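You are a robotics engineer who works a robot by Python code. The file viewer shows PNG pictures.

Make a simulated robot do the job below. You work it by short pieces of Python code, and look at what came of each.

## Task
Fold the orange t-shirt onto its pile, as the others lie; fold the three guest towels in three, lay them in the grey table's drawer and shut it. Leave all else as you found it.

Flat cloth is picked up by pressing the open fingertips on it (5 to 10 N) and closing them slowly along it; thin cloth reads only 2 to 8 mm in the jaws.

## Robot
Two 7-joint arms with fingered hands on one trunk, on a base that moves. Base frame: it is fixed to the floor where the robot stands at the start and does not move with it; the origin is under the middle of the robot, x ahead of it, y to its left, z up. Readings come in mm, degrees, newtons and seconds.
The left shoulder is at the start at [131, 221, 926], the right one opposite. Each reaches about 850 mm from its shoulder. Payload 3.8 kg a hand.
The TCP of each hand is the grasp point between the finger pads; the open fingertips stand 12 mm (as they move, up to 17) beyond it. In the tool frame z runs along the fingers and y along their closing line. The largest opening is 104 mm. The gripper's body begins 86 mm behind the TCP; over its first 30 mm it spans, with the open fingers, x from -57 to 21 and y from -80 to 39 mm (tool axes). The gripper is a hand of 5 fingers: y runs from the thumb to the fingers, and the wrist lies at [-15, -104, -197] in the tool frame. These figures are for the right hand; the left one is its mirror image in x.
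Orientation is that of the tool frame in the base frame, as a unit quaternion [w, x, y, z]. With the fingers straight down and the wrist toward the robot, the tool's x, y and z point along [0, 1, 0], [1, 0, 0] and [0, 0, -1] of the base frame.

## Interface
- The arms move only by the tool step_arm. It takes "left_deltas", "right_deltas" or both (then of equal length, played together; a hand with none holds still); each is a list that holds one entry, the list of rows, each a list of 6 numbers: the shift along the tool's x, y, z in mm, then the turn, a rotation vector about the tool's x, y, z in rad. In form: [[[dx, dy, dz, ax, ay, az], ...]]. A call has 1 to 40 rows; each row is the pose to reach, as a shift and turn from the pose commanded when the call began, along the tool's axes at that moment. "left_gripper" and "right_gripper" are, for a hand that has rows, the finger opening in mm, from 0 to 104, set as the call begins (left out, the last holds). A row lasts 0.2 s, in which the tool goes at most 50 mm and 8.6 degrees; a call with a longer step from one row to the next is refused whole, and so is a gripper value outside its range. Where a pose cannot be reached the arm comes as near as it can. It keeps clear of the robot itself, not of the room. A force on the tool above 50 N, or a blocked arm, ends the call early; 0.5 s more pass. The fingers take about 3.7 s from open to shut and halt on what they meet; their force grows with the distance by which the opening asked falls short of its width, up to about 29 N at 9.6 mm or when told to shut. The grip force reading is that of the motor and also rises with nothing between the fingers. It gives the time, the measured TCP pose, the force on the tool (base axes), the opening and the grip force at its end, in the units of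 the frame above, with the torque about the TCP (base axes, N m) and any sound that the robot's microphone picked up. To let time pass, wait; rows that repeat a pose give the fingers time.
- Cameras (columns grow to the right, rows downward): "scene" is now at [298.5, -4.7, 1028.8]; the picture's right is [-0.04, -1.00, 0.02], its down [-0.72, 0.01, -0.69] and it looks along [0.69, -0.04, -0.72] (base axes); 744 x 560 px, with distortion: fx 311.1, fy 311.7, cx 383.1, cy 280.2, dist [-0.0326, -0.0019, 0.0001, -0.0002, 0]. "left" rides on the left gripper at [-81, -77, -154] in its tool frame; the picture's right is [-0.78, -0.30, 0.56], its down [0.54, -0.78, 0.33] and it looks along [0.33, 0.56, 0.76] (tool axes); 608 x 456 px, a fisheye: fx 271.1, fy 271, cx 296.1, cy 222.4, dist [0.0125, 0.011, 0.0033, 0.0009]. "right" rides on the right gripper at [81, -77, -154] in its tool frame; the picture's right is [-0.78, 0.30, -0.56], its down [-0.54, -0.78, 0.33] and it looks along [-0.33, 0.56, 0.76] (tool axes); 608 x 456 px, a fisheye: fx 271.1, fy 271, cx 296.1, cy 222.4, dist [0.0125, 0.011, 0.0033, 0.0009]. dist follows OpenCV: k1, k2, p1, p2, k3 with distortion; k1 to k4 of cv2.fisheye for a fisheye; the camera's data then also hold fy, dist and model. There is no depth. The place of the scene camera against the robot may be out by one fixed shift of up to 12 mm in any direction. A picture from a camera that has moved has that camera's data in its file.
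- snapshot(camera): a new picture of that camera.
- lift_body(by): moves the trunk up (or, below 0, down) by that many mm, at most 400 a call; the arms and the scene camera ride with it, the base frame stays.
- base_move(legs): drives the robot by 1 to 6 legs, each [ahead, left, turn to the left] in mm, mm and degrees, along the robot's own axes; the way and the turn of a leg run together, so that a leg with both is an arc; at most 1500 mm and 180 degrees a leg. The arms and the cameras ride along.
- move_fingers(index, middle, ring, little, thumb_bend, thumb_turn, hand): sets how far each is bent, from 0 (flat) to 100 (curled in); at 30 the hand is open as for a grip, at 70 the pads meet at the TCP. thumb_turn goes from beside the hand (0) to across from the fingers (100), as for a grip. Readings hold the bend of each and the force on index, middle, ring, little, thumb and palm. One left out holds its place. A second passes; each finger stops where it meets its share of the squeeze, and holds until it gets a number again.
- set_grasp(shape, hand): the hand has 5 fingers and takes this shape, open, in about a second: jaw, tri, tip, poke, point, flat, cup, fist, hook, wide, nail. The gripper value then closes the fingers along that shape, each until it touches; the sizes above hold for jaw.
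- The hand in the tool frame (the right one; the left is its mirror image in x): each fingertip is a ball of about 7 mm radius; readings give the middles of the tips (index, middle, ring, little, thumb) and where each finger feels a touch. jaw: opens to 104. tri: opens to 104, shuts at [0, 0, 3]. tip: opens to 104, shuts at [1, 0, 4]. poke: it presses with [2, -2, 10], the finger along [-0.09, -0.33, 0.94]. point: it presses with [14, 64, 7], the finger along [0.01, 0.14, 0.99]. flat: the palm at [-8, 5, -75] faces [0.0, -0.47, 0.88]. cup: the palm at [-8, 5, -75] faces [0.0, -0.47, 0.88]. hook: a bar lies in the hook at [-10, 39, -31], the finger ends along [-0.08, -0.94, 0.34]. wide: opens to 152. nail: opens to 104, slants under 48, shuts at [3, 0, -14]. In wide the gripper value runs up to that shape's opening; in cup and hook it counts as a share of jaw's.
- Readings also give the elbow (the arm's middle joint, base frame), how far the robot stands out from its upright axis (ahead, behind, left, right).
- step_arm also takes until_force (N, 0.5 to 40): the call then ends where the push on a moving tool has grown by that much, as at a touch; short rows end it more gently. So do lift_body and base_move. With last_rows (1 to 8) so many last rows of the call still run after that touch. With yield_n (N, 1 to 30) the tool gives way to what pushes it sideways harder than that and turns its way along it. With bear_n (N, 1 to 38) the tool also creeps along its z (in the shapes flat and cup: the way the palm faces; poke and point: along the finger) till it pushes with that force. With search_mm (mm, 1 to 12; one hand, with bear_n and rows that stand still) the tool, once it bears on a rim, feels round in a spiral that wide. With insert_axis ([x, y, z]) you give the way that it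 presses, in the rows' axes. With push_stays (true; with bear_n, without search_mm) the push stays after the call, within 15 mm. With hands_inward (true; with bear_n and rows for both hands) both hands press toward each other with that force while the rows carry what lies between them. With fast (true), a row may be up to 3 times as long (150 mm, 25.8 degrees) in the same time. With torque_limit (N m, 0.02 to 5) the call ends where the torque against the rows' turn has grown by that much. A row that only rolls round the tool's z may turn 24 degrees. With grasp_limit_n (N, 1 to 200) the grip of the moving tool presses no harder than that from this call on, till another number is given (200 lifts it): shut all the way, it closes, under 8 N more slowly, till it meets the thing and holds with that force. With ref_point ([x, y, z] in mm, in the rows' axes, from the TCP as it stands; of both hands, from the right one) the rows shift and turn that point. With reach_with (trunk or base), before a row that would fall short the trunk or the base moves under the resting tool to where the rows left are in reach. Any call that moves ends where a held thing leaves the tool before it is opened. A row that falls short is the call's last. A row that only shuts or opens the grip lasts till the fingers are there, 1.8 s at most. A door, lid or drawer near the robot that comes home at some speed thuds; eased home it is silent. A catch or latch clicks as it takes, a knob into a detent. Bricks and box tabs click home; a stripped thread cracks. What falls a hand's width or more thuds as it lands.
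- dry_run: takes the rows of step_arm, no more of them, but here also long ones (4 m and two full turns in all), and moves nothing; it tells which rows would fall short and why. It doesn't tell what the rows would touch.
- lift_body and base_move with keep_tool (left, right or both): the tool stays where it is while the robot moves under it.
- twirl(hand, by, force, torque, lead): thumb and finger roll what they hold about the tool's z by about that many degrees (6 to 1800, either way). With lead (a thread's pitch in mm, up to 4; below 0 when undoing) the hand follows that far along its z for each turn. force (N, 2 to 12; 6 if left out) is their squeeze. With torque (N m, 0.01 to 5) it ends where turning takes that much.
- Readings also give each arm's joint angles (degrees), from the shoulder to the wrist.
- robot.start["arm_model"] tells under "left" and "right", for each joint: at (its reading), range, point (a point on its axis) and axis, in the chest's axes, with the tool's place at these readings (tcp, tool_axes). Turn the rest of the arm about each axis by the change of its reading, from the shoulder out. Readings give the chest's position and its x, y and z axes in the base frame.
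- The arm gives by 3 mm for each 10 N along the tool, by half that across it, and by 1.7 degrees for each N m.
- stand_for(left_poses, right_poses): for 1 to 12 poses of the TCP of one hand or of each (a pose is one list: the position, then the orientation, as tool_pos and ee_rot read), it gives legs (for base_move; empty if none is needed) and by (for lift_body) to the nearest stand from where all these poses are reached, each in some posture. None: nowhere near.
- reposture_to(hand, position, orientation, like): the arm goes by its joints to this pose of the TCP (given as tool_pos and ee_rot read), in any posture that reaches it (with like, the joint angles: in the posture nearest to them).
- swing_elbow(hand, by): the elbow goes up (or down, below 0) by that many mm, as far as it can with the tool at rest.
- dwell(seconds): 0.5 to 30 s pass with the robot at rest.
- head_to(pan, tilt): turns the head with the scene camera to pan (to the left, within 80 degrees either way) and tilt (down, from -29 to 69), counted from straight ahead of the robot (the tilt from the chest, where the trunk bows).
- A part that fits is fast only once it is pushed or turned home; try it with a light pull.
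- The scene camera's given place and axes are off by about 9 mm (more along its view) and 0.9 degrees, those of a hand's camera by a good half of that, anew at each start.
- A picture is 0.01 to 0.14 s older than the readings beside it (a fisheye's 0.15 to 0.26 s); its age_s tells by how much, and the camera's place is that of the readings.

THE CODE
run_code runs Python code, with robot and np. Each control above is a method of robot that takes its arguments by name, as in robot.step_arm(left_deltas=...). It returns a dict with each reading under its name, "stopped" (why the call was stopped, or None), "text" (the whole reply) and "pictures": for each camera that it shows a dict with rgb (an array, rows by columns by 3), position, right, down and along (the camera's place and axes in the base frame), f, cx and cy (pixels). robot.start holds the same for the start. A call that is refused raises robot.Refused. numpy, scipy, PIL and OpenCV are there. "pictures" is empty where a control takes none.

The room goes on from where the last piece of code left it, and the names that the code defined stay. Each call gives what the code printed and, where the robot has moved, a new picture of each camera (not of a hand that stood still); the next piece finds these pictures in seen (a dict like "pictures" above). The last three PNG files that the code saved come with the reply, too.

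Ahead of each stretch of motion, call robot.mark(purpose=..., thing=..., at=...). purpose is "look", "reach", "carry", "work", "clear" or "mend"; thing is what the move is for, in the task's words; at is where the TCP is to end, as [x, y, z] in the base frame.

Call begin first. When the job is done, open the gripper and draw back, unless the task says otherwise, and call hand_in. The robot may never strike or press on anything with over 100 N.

Request:
begin()

```text
The code runs in /workdir/runs/start0.
clock: 0.0
left_tool_pos: [589.2, 101.5, 897.1]
left_ee_rot: [0.003, 0.706, 0.708, 0.002]
left_wrist_force: [0.0, 0.0, 0.0]
left_moment: [0.0, 0.0, 0.0]
left_gripper_width: 103.7
left_grip_force: 0.1
left_shape: jaw
left_bend: [30.0, 30.0, 30.0, 30.0, 30.0, 97.0]
left_finger forces: [0.0, 0.1, 0.0, 0.0, 0.0, 0.0]
left_fingertips: [[-5.7, 58.0, 2.4], [11.0, 59.2, 4.0], [27.9, 60.4, -0.1], [43.7, 56.6, -19.3], [0.2, -58.4, 2.0]]
left_joint angles: [121.2, 41.4, -67.6, 110.3, 68.2, -98.0, 62.8]
left_elbow: [366.0, 394.0, 960.2]
right_tool_pos: [419.0, -344.1, 857.7]
right_ee_rot: [-0.003, 0.705, 0.709, -0.004]
right_wrist_force: [0.0, 0.0, 0.0]
right_moment: [0.0, 0.0, 0.0]
right_gripper_width: 103.7
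right_grip_force: 0.2
right_shape: jaw
right_bend: [30.0, 30.0, 30.0, 30.0, 30.0, 97.0]
right_finger forces: [0.0, 0.1, 0.1, 0.0, 0.0, 0.0]
right_fingertips: [[6.6, 57.9, 3.5], [-11.0, 58.4, 4.7], [-27.6, 59.6, 0.1], [-43.3, 57.0, -19.0], [-0.6, -58.2, 2.1]]
right_joint angles: [72.7, 138.8, -31.3, 140.9, 116.9, -46.6, 20.9]
right_elbow: [-5.0, -425.0, 1087.1]
trunk travel left (down, up): [-42.0, 415.0]
robot x, y, heading: [1.1, 2.7, -0.1]
stands out: [660.0, 320.0, 460.0, 500.0]
chest position: [95.3, 0.0, 942.5]
chest axes: [[0.9023, 0.0001, -0.4312], [0.0, 1.0, 0.0], [0.4312, 0.0, 0.9023]]
head pan, tilt: [-2.3, 20.8]
at 0 s; pictures: scene, right, left
```

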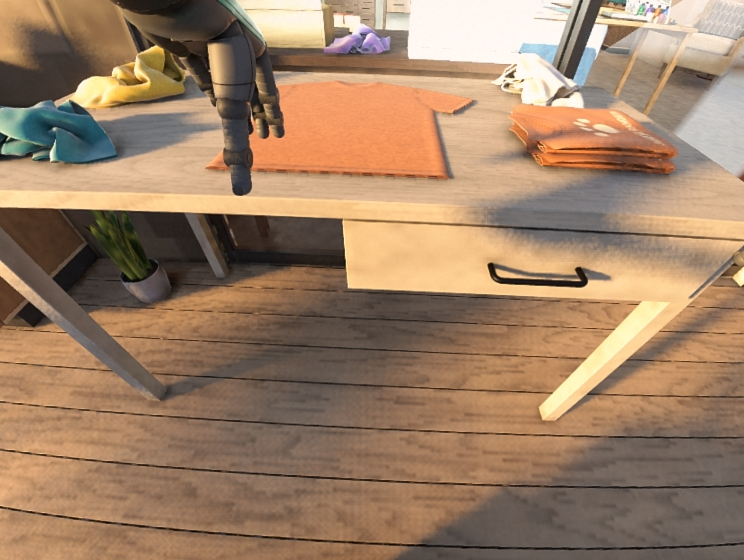

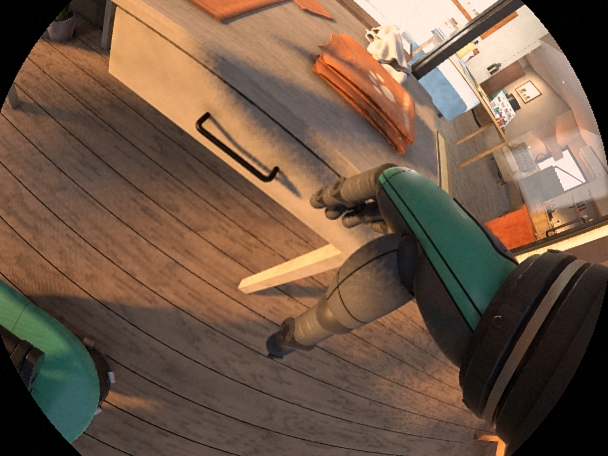

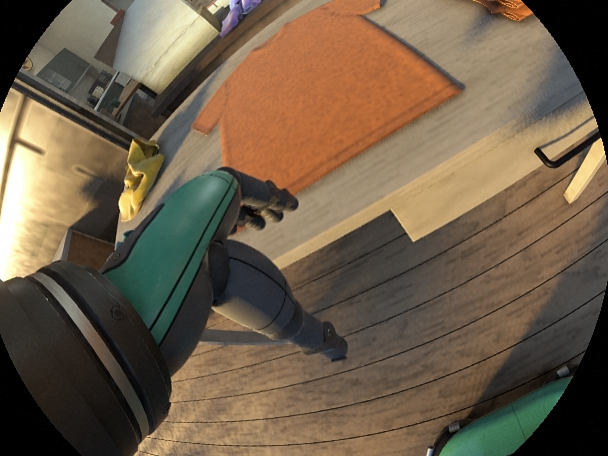

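```python
import pprint
s=robot.start
for k,v in s.items():
    if k=='pictures':
        for c,p in v.items():
            print(c,{kk:(vv if kk!='rgb' else vv.shape) for kk,vv in p.items()})
    elif k=='text': pass
    else: print(k, v)
print([m for m in dir(robot) if not m.startswith('_')])
import os; print(os.getcwd(), os.listdir('.'))
```

```text
stopped None
clock 0.0
left_tool_pos [589.2, 101.5, 897.1]
left_ee_rot [0.003, 0.706, 0.708, 0.002]
left_wrist_force [0.0, 0.0, 0.0]
left_moment [0.0, 0.0, 0.0]
left_gripper_width 103.7
left_grip_force 0.1
left_shape jaw
left_bend [30.0, 30.0, 30.0, 30.0, 30.0, 97.0]
left_finger forces [0.0, 0.1, 0.0, 0.0, 0.0, 0.0]
left_fingertips [[-5.7, 58.0, 2.4], [11.0, 59.2, 4.0], [27.9, 60.4, -0.1], [43.7, 56.6, -19.3], [0.2, -58.4, 2.0]]
left_joint angles [121.2, 41.4, -67.6, 110.3, 68.2, -98.0, 62.8]
left_elbow [366.0, 394.0, 960.2]
right_tool_pos [419.0, -344.1, 857.7]
right_ee_rot [-0.003, 0.705, 0.709, -0.004]
right_wrist_force [0.0, 0.0, 0.0]
right_moment [0.0, 0.0, 0.0]
right_gripper_width 103.7
right_grip_force 0.2
right_shape jaw
right_bend [30.0, 30.0, 30.0, 30.0, 30.0, 97.0]
right_finger forces [0.0, 0.1, 0.1, 0.0, 0.0, 0.0]
right_fingertips [[6.6, 57.9, 3.5], [-11.0, 58.4, 4.7], [-27.6, 59.6, 0.1], [-43.3, 57.0, -19.0], [-0.6, -58.2, 2.1]]
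right_joint angles [72.7, 138.8, -31.3, 140.9, 116.9, -46.6, 20.9]
right_elbow [-5.0, -425.0, 1087.1]
trunk travel left (down, up) [-42.0, 415.0]
robot x, y, heading [1.1, 2.7, -0.1]
stands out [660.0, 320.0, 460.0, 500.0]
chest position [95.3, 0.0, 942.5]
chest axes [[0.9023, 0.0001, -0.4312], [0.0, 1.0, 0.0], [0.4312, 0.0, 0.9023]]
head pan, tilt [-2.3, 20.8]
scene {'position': array([ 298.5,   -4.7, 1028.8]), 'right': array([-0.0361, -0.9992,  0.0172]), 'down': array([-0.7231,  0.0142, -0.6906]), 'along': array([ 0.6898, -0.0374, -0.723 ]), 'f': 311.1, 'cx': 383.1, 'cy': 280.2, 'fy': 311.7, 'dist': array([-0.0326, -0.0019,  0.0001, -0.0002,  0.    ]), 'model': 'radial', 'age_s': 0.02, 'rgb': (560, 744, 3)}
right {'position': array([ 342.8, -263.3, 1012.6]), 'right': array([ 0.3042, -0.7739,  0.5555]), 'down': array([-0.7771, -0.5389, -0.3252]), 'along': array([ 0.551 , -0.3327, -0.7653]), 'f': 271.1, 'cx': 296.1, 'cy': 222.4, 'fy': 271.0, 'dist': array([0.0125, 0.011 , 0.0033, 0.0009]), 'model': 'fisheye', 'age_s': 0.166, 'rgb': (456, 608, 3)}
left {'position': array([ 512.1,   20.2, 1050.5]), 'right': array([-0.2923, -0.7768, -0.558 ]), 'down': array([-0.7746,  0.5344, -0.3382]), 'along': array([ 0.5609,  0.3333, -0.7579]), 'f': 271.1, 'cx': 296.1, 'cy': 222.4, 'fy': 271.0, 'dist': array([0.0125, 0.011 , 0.0033, 0.0009]), 'model': 'fisheye', 'age_s': 0.191, 'rgb': (456, 608, 3)}
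arm_model {'left': {'at': [121.24, 41.42, -67.58, 110.28, 68.18, -98.04, 62.76], 'range': [[-66.0, 170.0], [-23.0, 147.0], [-147.0, 147.0], [2.0, 144.0], [-164.0, 164.0], [-115.0, 115.0], [-172.0, 172.0]], 'point': [[39.6, 152.1, 0.1], [39.6, 221.1, 0.1], [95.8, 279.1, 34.2], [236.4, 393.8, 132.8], [266.2, 312.8, 199.4], [284.6, 116.6, 303.9], [333.6, 116.6, 278.8]], 'axis': [[0.0, -1.0, 0.0], [-0.5189, 0.0, 0.8549], [-0.641, -0.6616, -0.389], [0.6954, -0.2861, -0.6593], [-0.0825, 0.8795, -0.4687], [-0.4044, -0.4594, -0.7909], [-0.8904, 0.0001, 0.4552]], 'slides': [False, False, False, False, False, False, False], 'tcp': [464.8, 101.5, 172.2], 'tool_axes': [[-0.0008, 1.0, -0.0017], [0.8994, 0.0014, 0.4372], [0.4372, -0.0012, -0.8994]]}, 'right': {'at': [72.69, 138.79, -31.33, 140.9, 116.92, -46.58, 20.92], 'range': [[-66.0, 170.0], [-23.0, 147.0], [-147.0, 147.0], [2.0, 144.0], [-164.0, 164.0], [-115.0, 115.0], [-172.0, 172.0]], 'point': [[39.6, -152.0, 0.1], [39.6, -221.1, 0.1], [-23.3, -278.8, 19.7], [-153.0, -425.0, 86.6], [-56.1, -418.5, 136.1], [150.0, -359.5, 197.8], [198.6, -359.4, 172.1]], 'axis': [[0.0, -1.0, 0.0], [-0.2973, 0.0, -0.9548], [-0.7183, -0.6588, 0.2236], [-0.3828, 0.6426, 0.6637], [0.9238, 0.2647, 0.2766], [0.1715, -0.932, 0.3192], [0.8836, 0.0022, -0.4683]], 'slides': [False, False, False, False, False, False, False], 'tcp': [328.1, -344.2, 63.4], 'tool_axes': [[-0.0045, 1.0, -0.0039], [0.9057, 0.0058, 0.4238], [0.4238, -0.0016, -0.9057]]}}
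['Refused', 'start']
/workdir/runs/start0 ['now.json', '.link', '.new', '.mark', '.shown', 'printed.txt', 'pics']
at 0 s; pictures: none, as the robot has not moved
```

```python
import cv2, numpy as np
from PIL import Image
from scipy.spatial.transform import Rotation as Rot
np.set_printoptions(precision=1, suppress=True, linewidth=150)
def K(p): return np.array([[p['f'],0,p['cx']],[0,p.get('fy',p['f']),p['cy']],[0,0,1.]])
def camR(p): return np.array([p['right'],p['down'],p['along']],float).T
def ray(p,uv):
    uv=np.array(uv,float).reshape(-1,1,2)
    if p['model']=='fisheye':
        x=(uv[:,0,0]-p['cx'])/p['f']; y=(uv[:,0,1]-p['cy'])/p['fy']
        td=np.hypot(x,y); k=p['dist']; t=td.copy()
        for i in range(20):
            t2=t*t
            f=t*(1+k[0]*t2+k[1]*t2**2+k[2]*t2**3+k[3]*t2**4)-td
            df=1+3*k[0]*t2+5*k[1]*t2**2+7*k[2]*t2**3+9*k[3]*t2**4
            t-=f/df
        s=np.sin(t)/np.maximum(td,1e-9)
        d=np.stack([x*s,y*s,np.cos(t)],1)
    else:
        n=cv2.undistortPoints(uv,K(p),np.array(p['dist'],float)).reshape(-1,2)
        d=np.c_[n,np.ones(len(n))]
    d=d@camR(p).T
    return d/np.linalg.norm(d,axis=1,keepdims=True)
def onz(p,uv,z):
    d=ray(p,uv); o=np.array(p['position'],float)
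    t=(z-o[2])/d[:,2]
    return o+d*t[:,None]
def proj(p,P):
    P=np.array(P,float).reshape(-1,3)
    c=(P-np.array(p['position']))@camR(p)
    if p['model']=='fisheye':
        r=np.hypot(c[:,0],c[:,1]); t=np.arctan2(r,c[:,2]); k=p['dist']; t2=t*t
        td=t*(1+k[0]*t2+k[1]*t2**2+k[2]*t2**3+k[3]*t2**4)
        s=td/np.maximum(r,1e-9)
        return np.c_[c[:,0]*s*p['f']+p['cx'],c[:,1]*s*p['fy']+p['cy']]
    z=np.where(c[:,2]>1e-3,c[:,2],1e-3)
    x=c[:,0]/z;y=c[:,1]/z;k=p['dist'];r2=x*x+y*y
    bad=r2>4
    s=1+k[0]*r2+k[1]*r2**2+k[4]*r2**3
    xd=x*s+2*k[2]*x*y+k[3]*(r2+2*x*x); yd=y*s+k[2]*(r2+2*y*y)+2*k[3]*x*y
    o=np.c_[xd*p['f']+p['cx'],yd*p['fy']+p['cy']]
    o[bad]=-1e4
    return o
def tri(*obs):
    A=np.zeros((3,3));b=np.zeros(3);L=[]
    for p,uv in obs:
        d=ray(p,uv)[0];o=np.array(p['position'],float)
        M=np.eye(3)-np.outer(d,d);A+=M;b+=M@o;L.append((M,o))
    X=np.linalg.solve(A,b)
    return X,[round(float(np.linalg.norm(M@(X-o))),1) for M,o in L]
def crop(p,box=None,s=3,name='c.png',grid=50,gamma=1.0):
    im=p['rgb'] if isinstance(p,dict) else p
    if box is None: box=(0,0,im.shape[1],im.shape[0])
    x0,y0,x1,y1=box
    o=cv2.resize(np.ascontiguousarray(im[y0:y1,x0:x1]),None,fx=s,fy=s,interpolation=cv2.INTER_CUBIC)
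    if gamma!=1: o=(255*(o/255.)**gamma).astype(np.uint8)
    if grid:
        for x in range((x0+grid-1)//grid*grid,x1,grid):
            X=int((x-x0+.5)*s);cv2.line(o,(X,0),(X,10),(0,255,255),1);cv2.putText(o,str(x),(X+2,22),0,.45,(0,255,255),1)
        for y in range((y0+grid-1)//grid*grid,y1,grid):
            Y=int((y-y0+.5)*s);cv2.line(o,(0,Y),(10,Y),(0,255,255),1);cv2.putText(o,str(y),(12,Y+5),0,.45,(0,255,255),1)
    Image.fromarray(o).save(name)
def ortho(p,z,xr=(550,1250),yr=(-800,800),res=1.0,name='o.png',grid=100,gamma=1.0,pts=None):
    xs=np.arange(xr[1],xr[0],-res);ys=np.arange(yr[1],yr[0],-res)
    Y,X=np.meshgrid(ys,xs)
    uv=proj(p,np.c_[X.ravel(),Y.ravel(),np.full(X.size,z)]).astype(np.float32)
    o=cv2.remap(np.ascontiguousarray(p['rgb']),uv[:,0].reshape(X.shape),uv[:,1].reshape(X.shape),cv2.INTER_CUBIC)
    if gamma!=1: o=(255*(o/255.)**gamma).astype(np.uint8)
    raw=o.copy()
    if grid:
        ov=o.copy()
        for x in range(int(np.ceil(xr[0]/grid))*grid,int(xr[1]),grid):
            r=int(round((xr[1]-x)/res));cv2.line(ov,(0,r),(o.shape[1],r),(0,255,255),1);cv2.putText(o,str(x),(2,r-2),0,.45,(0,0,255),1);cv2.putText(ov,str(x),(2,r-2),0,.45,(0,0,255),1)
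        for y in range(int(np.ceil(yr[0]/grid))*grid,int(yr[1]),grid):
            c=int(round((yr[1]-y)/res));cv2.line(ov,(c,0),(c,o.shape[0]),(0,255,255),1);cv2.putText(o,str(y),(c+2,12),0,.45,(0,0,255),1);cv2.putText(ov,str(y),(c+2,12),0,.45,(0,0,255),1)
        o=cv2.addWeighted(ov,.35,o,.65,0)
    if pts is not None:
        for q in pts: cv2.circle(o,(int((yr[1]-q[1])/res),int((xr[1]-q[0])/res)),4,(0,255,0),1)
    if name: Image.fromarray(o).save(name)
    return raw
P0=robot.start['pictures']
crop(P0['scene'],(0,0,372,230),4,'a.png')
crop(P0['scene'],(372,0,744,230),4,'b.png')
crop(P0['right'],(150,0,500,250),4,'c.png')
```

```text
at 0 s; pictures: a.png, b.png, c.png
```

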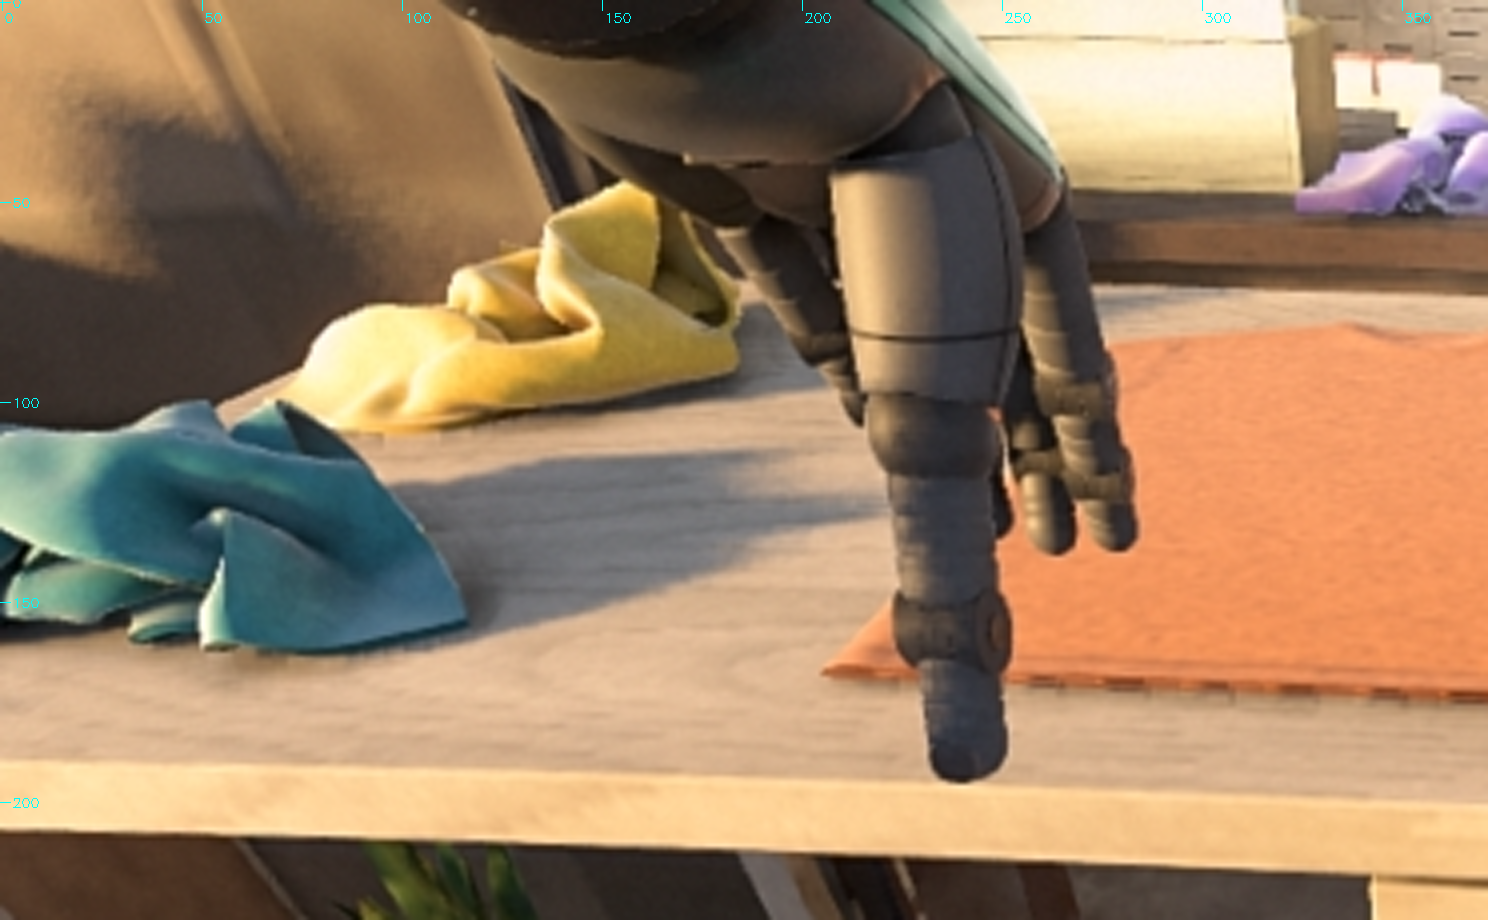

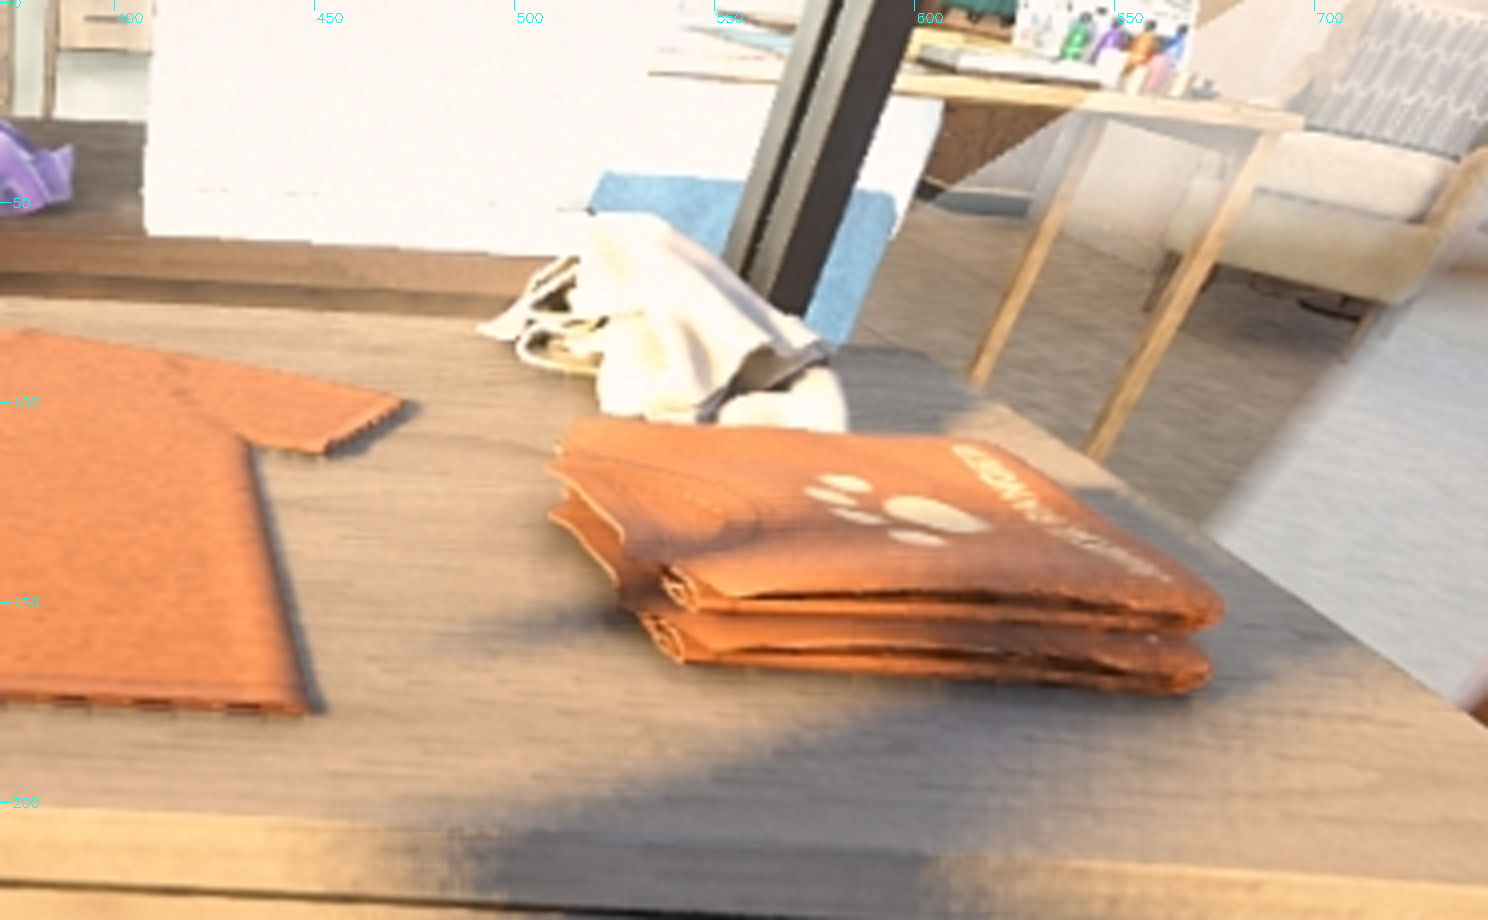

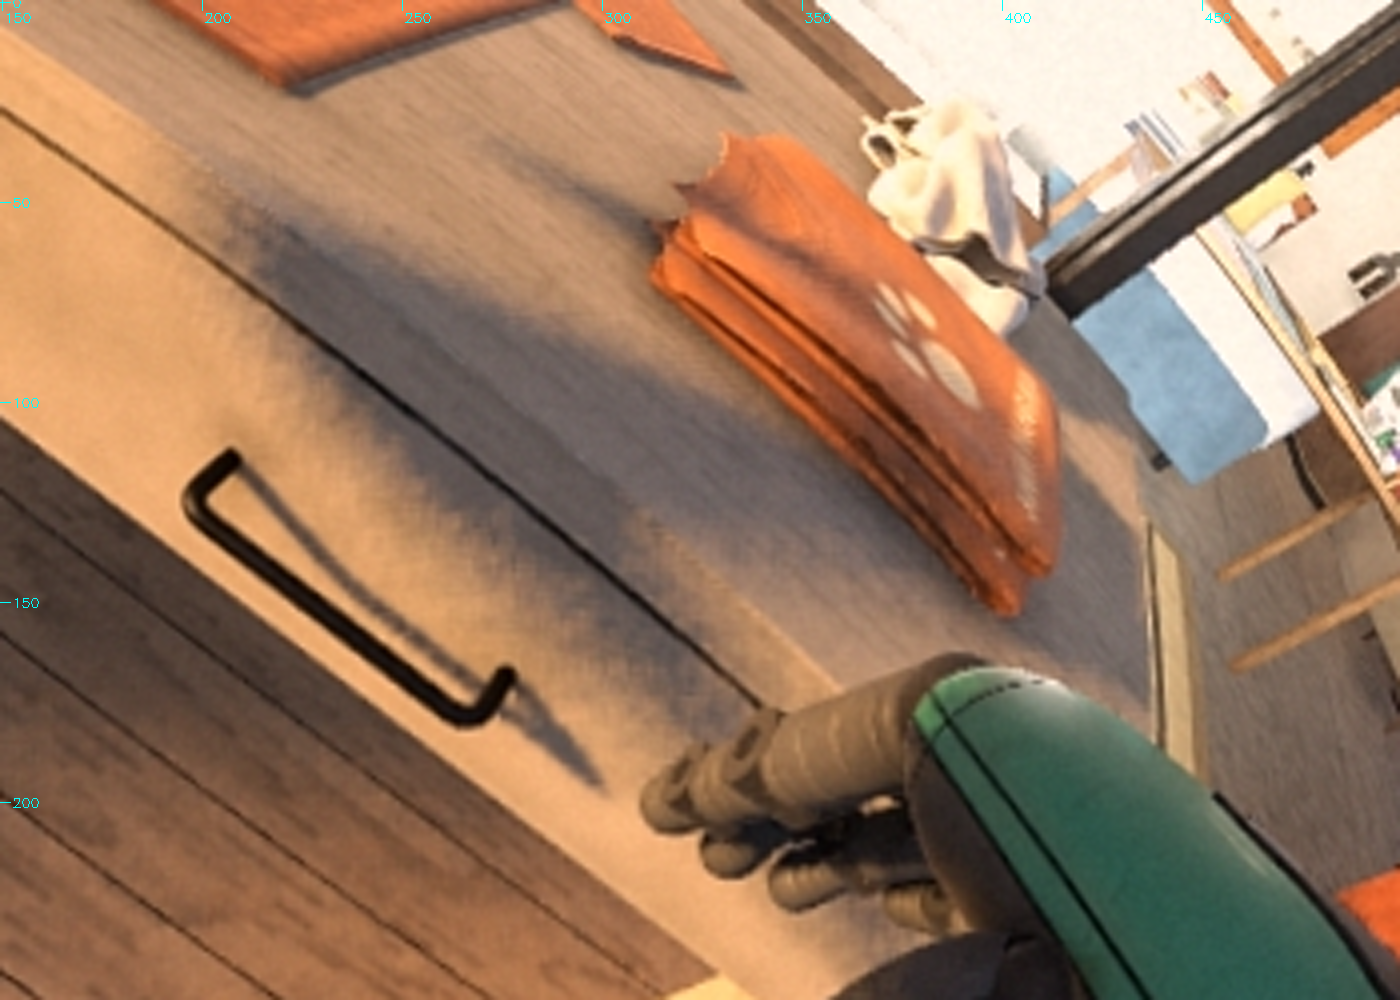

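```python
S,Rr,L=P0['scene'],P0['right'],P0['left']
print('hem right corner',tri((S,(448,177)),(Rr,(221,22)),(L,(462,89))))
print('sleeve tip',tri((S,(473,100)),(Rr,(333,19.5))))
print('handle L',tri((S,(491,265)),(Rr,(208,114)),(L,(538,151))))
print('handle R',tri((S,(580,269)),(Rr,(276,168))))
print('drawer BL',tri((S,(348,288)),(Rr,(109,71)),(L,(414,241))))
print('drawer TL',tri((S,(343,219)),(L,(390,210))))
crop(P0['left'],(80,0,560,260),3,'a.png')
ortho(S,750,res=1.3,name='b.png',xr=(500,1400),yr=(-900,1000))
```

```text
hem right corner (array([ 715.9, -123.4,  805.4]), [4.9, 2.9, 3.7])
sleeve tip (array([1078.3, -244.3,  806.2]), [1.5, 1.5])
handle L (array([ 640.3, -194.3,  700.8]), [4.0, 1.3, 2.9])
handle R (array([ 634.3, -333.4,  696.9]), [0.7, 0.7])
drawer BL (array([660.9,  30.3, 628.6]), [5.9, 1.9, 5.2])
drawer TL (array([653.5,  30.6, 779.1]), [2.4, 2.4])
at 0 s; pictures: a.png, b.png
```

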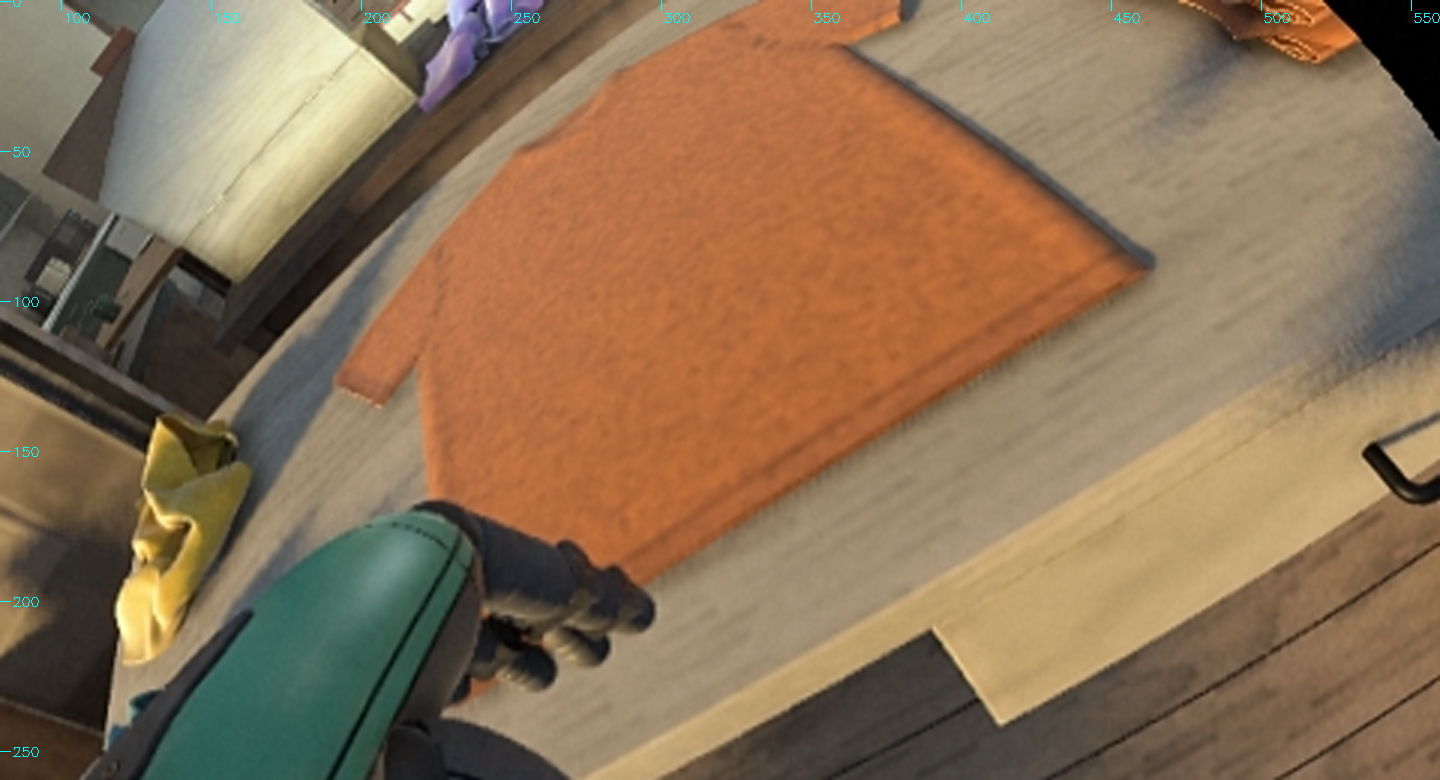

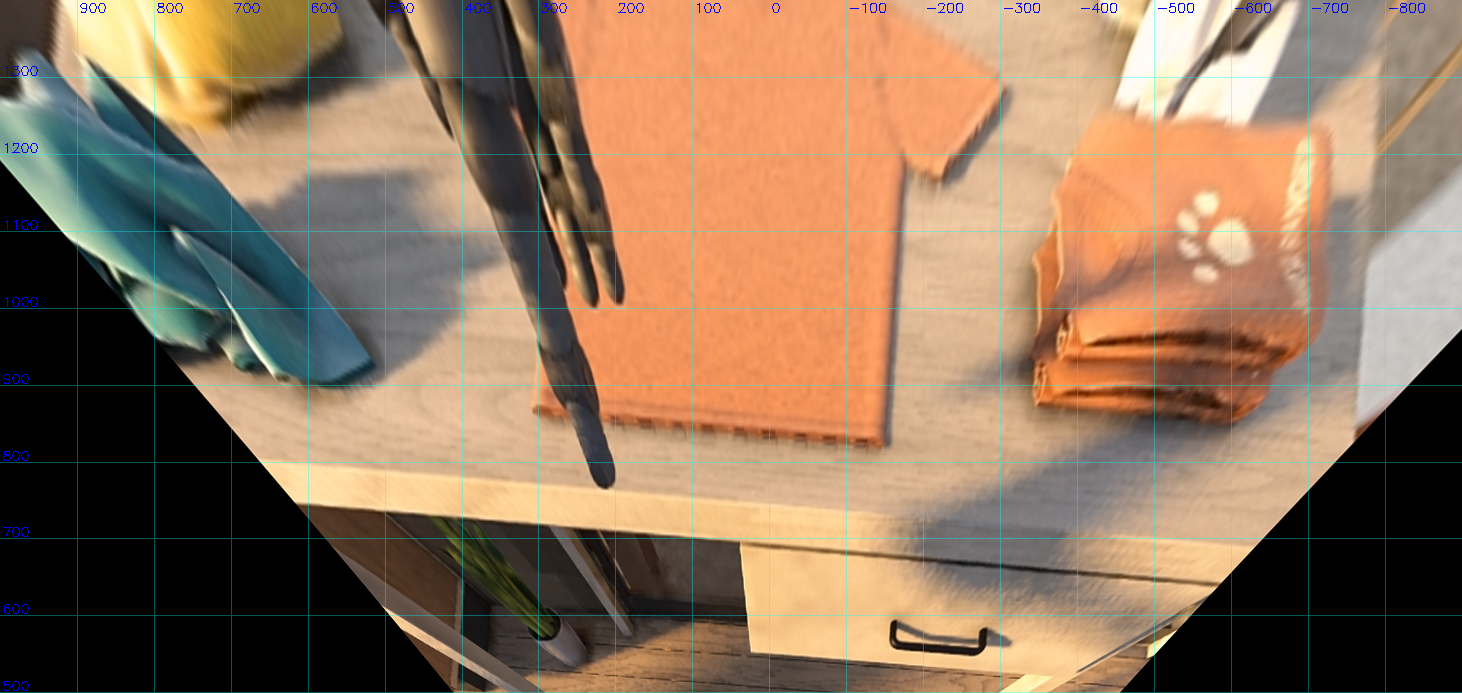

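```python
robot.mark(purpose="look", thing="orange t-shirt and guest towels", at=[589,101,1250])
r=robot.lift_body(by=380)
print(r['text'])
```

```text
clock: 5.1
left_tool_pos: [589.5, 101.3, 1275.8]
left_ee_rot: [0.003, 0.706, 0.708, 0.003]
left_wrist_force: [-0.3, 0.1, -0.1]
left_moment: [0.0, -0.05, 0.0]
left_gripper_width: 103.7
left_grip_force: 0.0
left_shape: jaw
left_bend: [30.0, 30.0, 30.0, 30.0, 30.0, 97.0]
left_finger forces: [0.0, 0.0, 0.0, 0.0, 0.0, 0.0]
left_fingertips: [[-5.7, 58.0, 2.4], [11.0, 59.2, 4.0], [27.9, 60.4, -0.1], [43.7, 56.6, -19.3], [0.2, -58.4, 2.0]]
left_joint angles: [78.0, 25.0, -52.1, 85.0, 45.2, -94.7, 42.8]
left_elbow: [283.0, 324.1, 1312.1]
right_tool_pos: [419.1, -344.7, 1236.3]
right_ee_rot: [-0.004, 0.705, 0.709, -0.004]
right_wrist_force: [-0.1, 0.2, -0.1]
right_moment: [-0.02, -0.01, -0.02]
right_gripper_width: 103.7
right_grip_force: 0.0
right_shape: jaw
right_bend: [30.0, 30.0, 30.0, 30.0, 30.0, 97.0]
right_finger forces: [0.0, 0.1, 0.0, 0.0, 0.0, 0.1]
right_fingertips: [[6.6, 57.9, 3.5], [-11.0, 58.4, 4.7], [-27.6, 59.6, 0.1], [-43.3, 57.0, -19.0], [-0.6, -58.2, 2.1]]
right_joint angles: [28.1, 93.7, -14.2, 123.8, 80.3, -69.0, 35.1]
right_elbow: [31.1, -512.8, 1376.2]
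trunk travel left (down, up): [-422.0, 35.0]
robot x, y, heading: [1.1, 2.7, -0.1]
stands out: [660.0, 320.0, 400.0, 580.0]
chest position: [-28.4, -0.1, 1352.1]
chest axes: [[1.0, 0.0001, -0.0043], [-0.0001, 1.0, 0.0002], [0.0043, -0.0002, 1.0]]
head pan, tilt: [-2.3, 20.8]
at 5 s; pictures: scene, right, left
```

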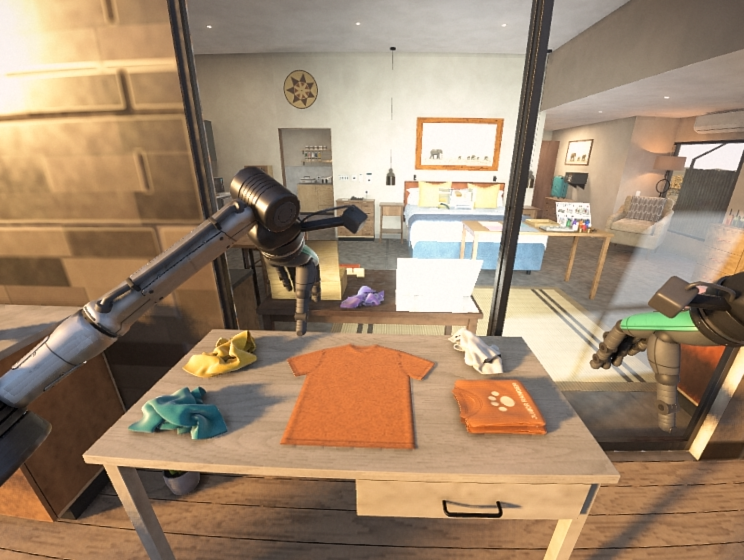

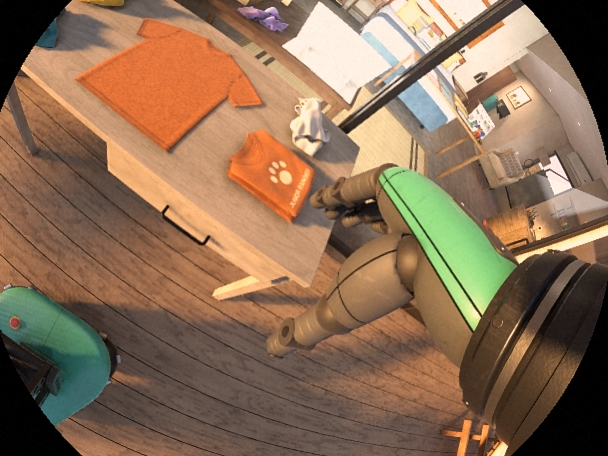

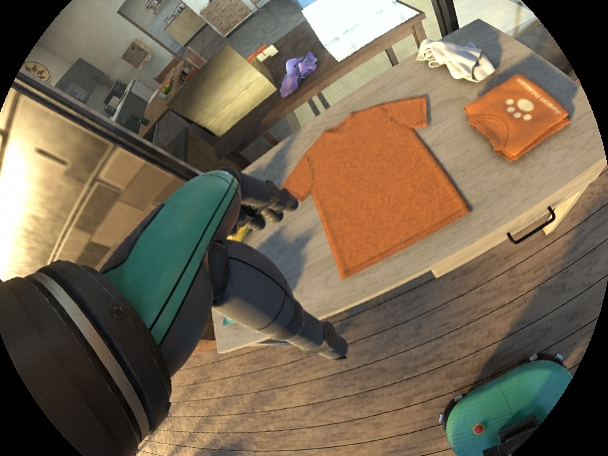

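```python
P1=dict(seen)
S1,R1,L1=P1['scene'],P1['right'],P1['left']
print(S1['position'],S1['along'])
crop(S1,(100,310,300,460),7,'a.png')
crop(S1,(420,310,600,460),7,'b.png')
crop(L1,(400,10,600,180),7,'c.png')
```

```text
[ 118.4   -4.9 1517. ] [ 0.9 -0.  -0.4]
at 5 s; pictures: a.png, b.png, c.png
```

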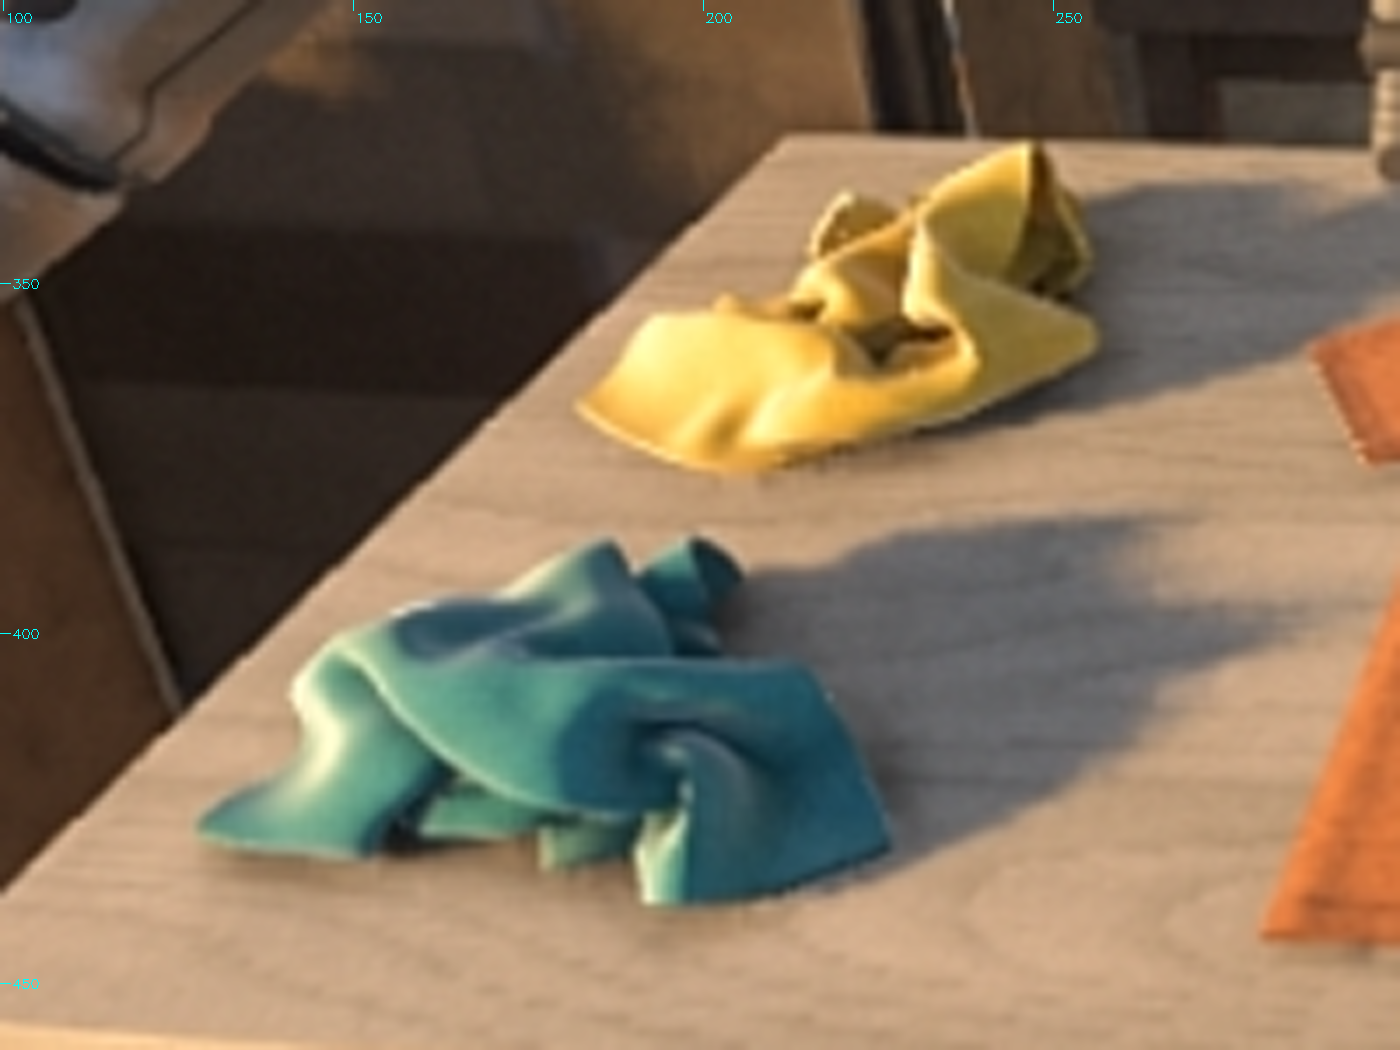

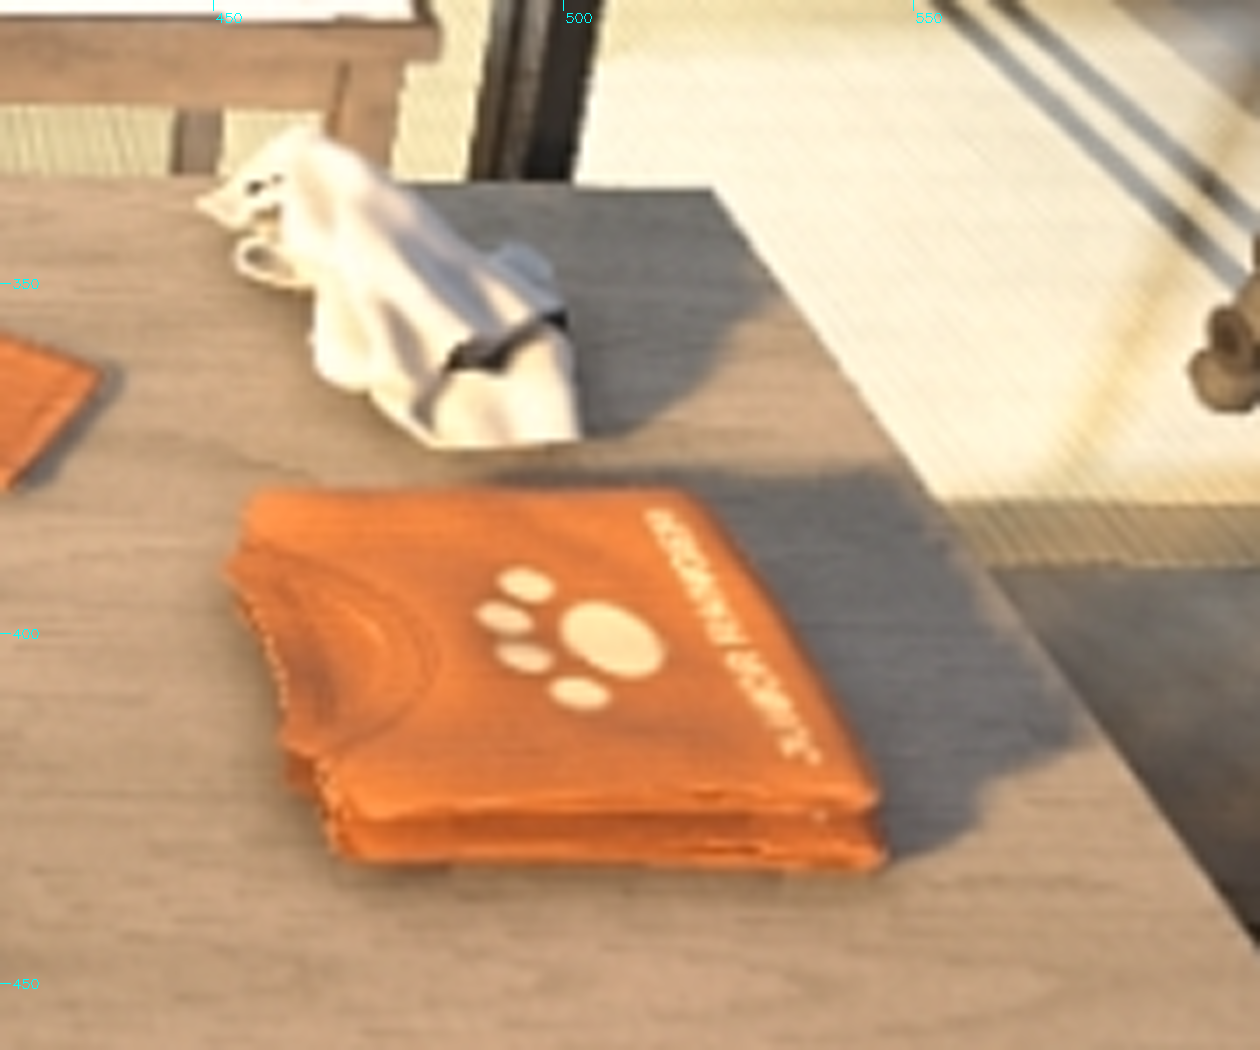

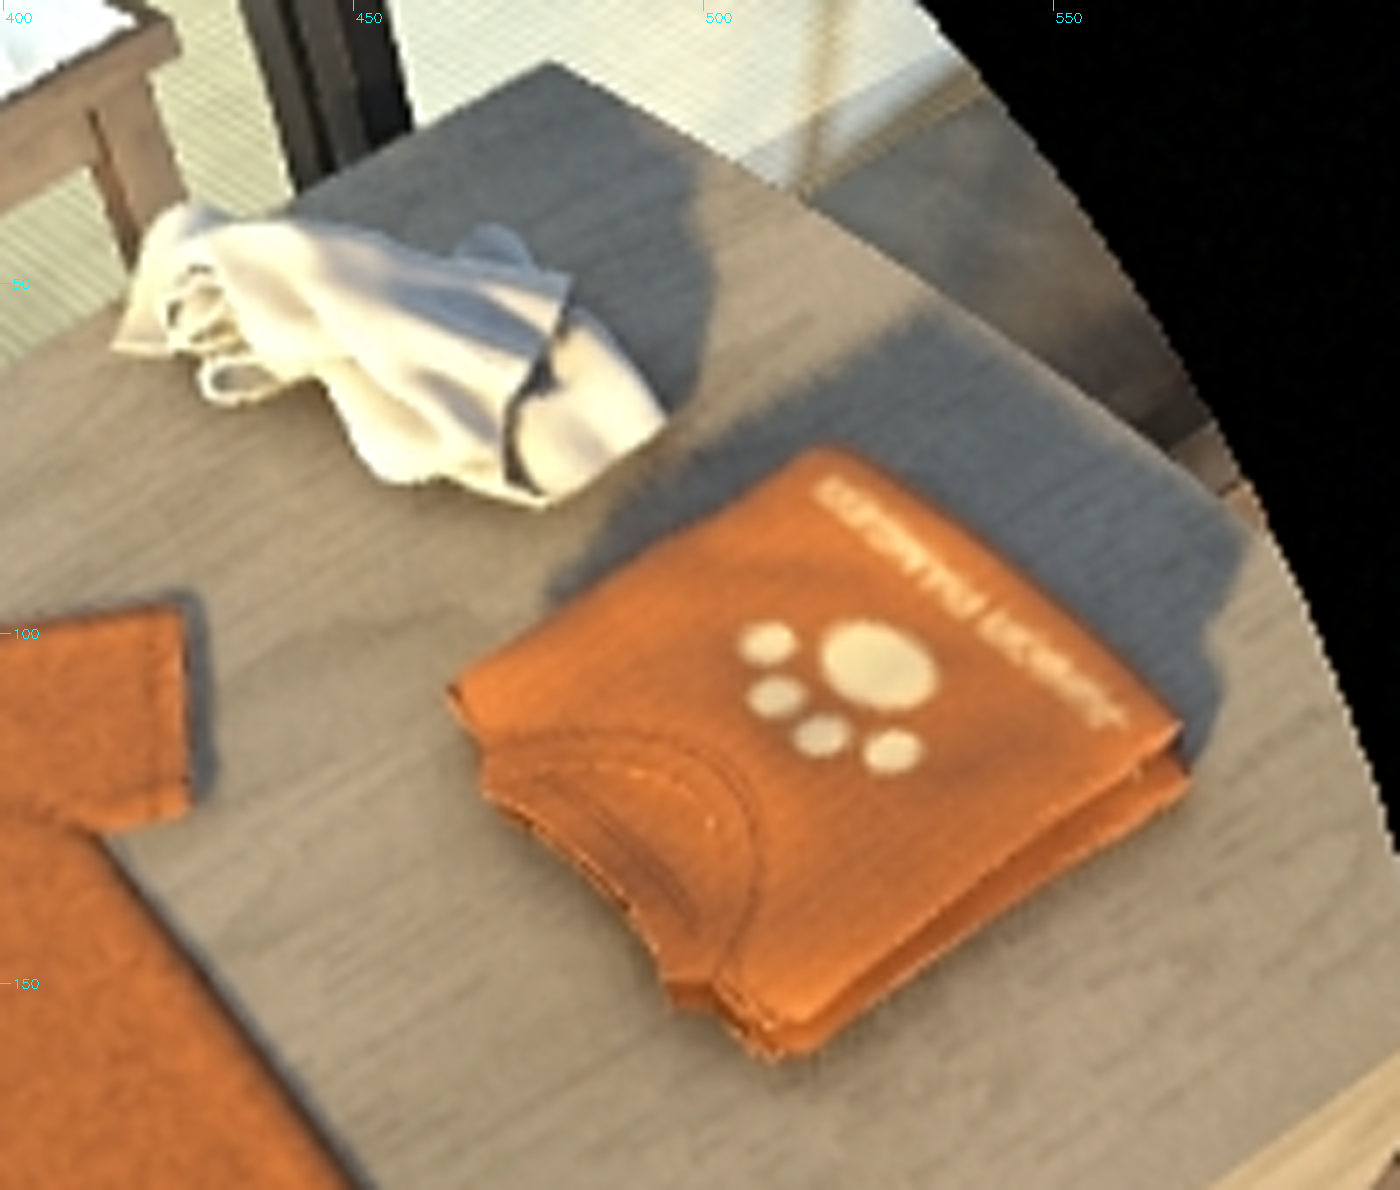

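```python
robot.mark(purpose="look", thing="guest towels and grey table", at=[589,101,1276])
r=robot.head_to(pan=70,tilt=25)
pl=r['pictures'].get('scene') or robot.snapshot(camera='scene')['pictures']['scene']
Image.fromarray(pl['rgb']).save('a.png')
r=robot.head_to(pan=-70,tilt=25)
pr=r['pictures'].get('scene') or robot.snapshot(camera='scene')['pictures']['scene']
Image.fromarray(pr['rgb']).save('b.png')
r=robot.head_to(pan=0,tilt=45)
print(r['pictures'].keys())
```

```text
dict_keys([])
at 11 s; pictures: scene, a.png, b.png
```

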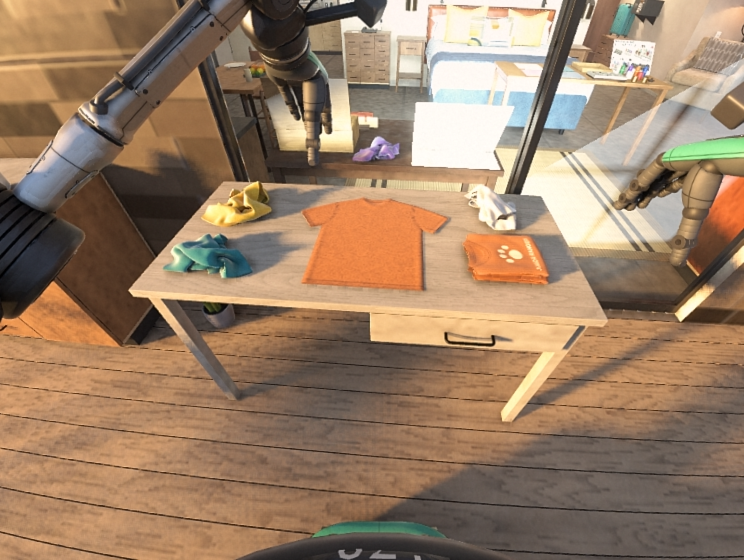

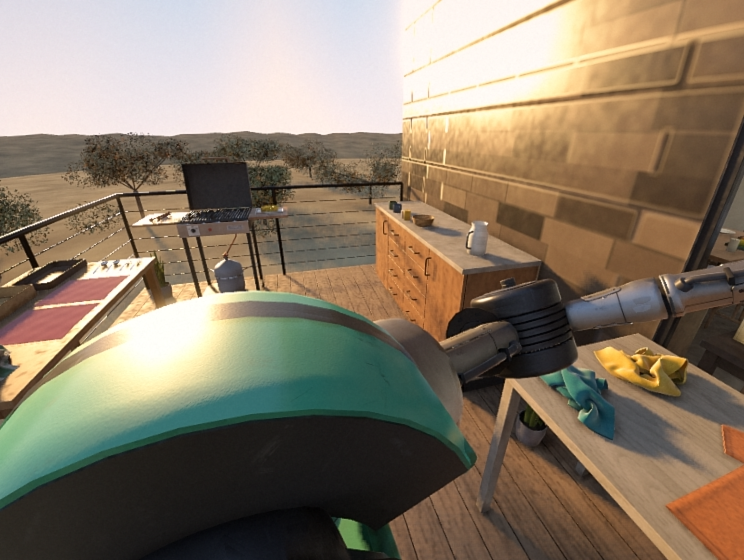

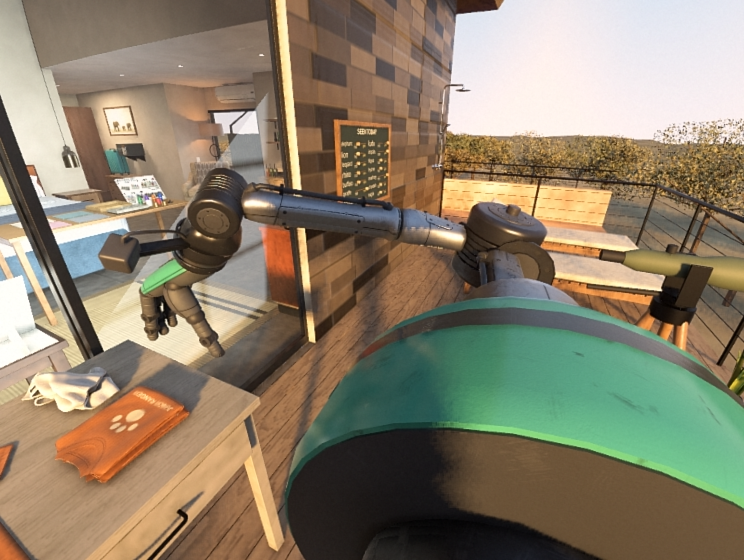

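```python
S2=seen['scene']
ortho(S2,803,res=1.1,name='a.png',xr=(550,1350),yr=(-750,850))
ortho(L1,803,res=1.1,name='b.png',xr=(550,1350),yr=(-750,850))
ortho(R1,803,res=1.1,name='c.png',xr=(550,1350),yr=(-750,850))
```

```text
at 11 s; pictures: a.png, b.png, c.png
```

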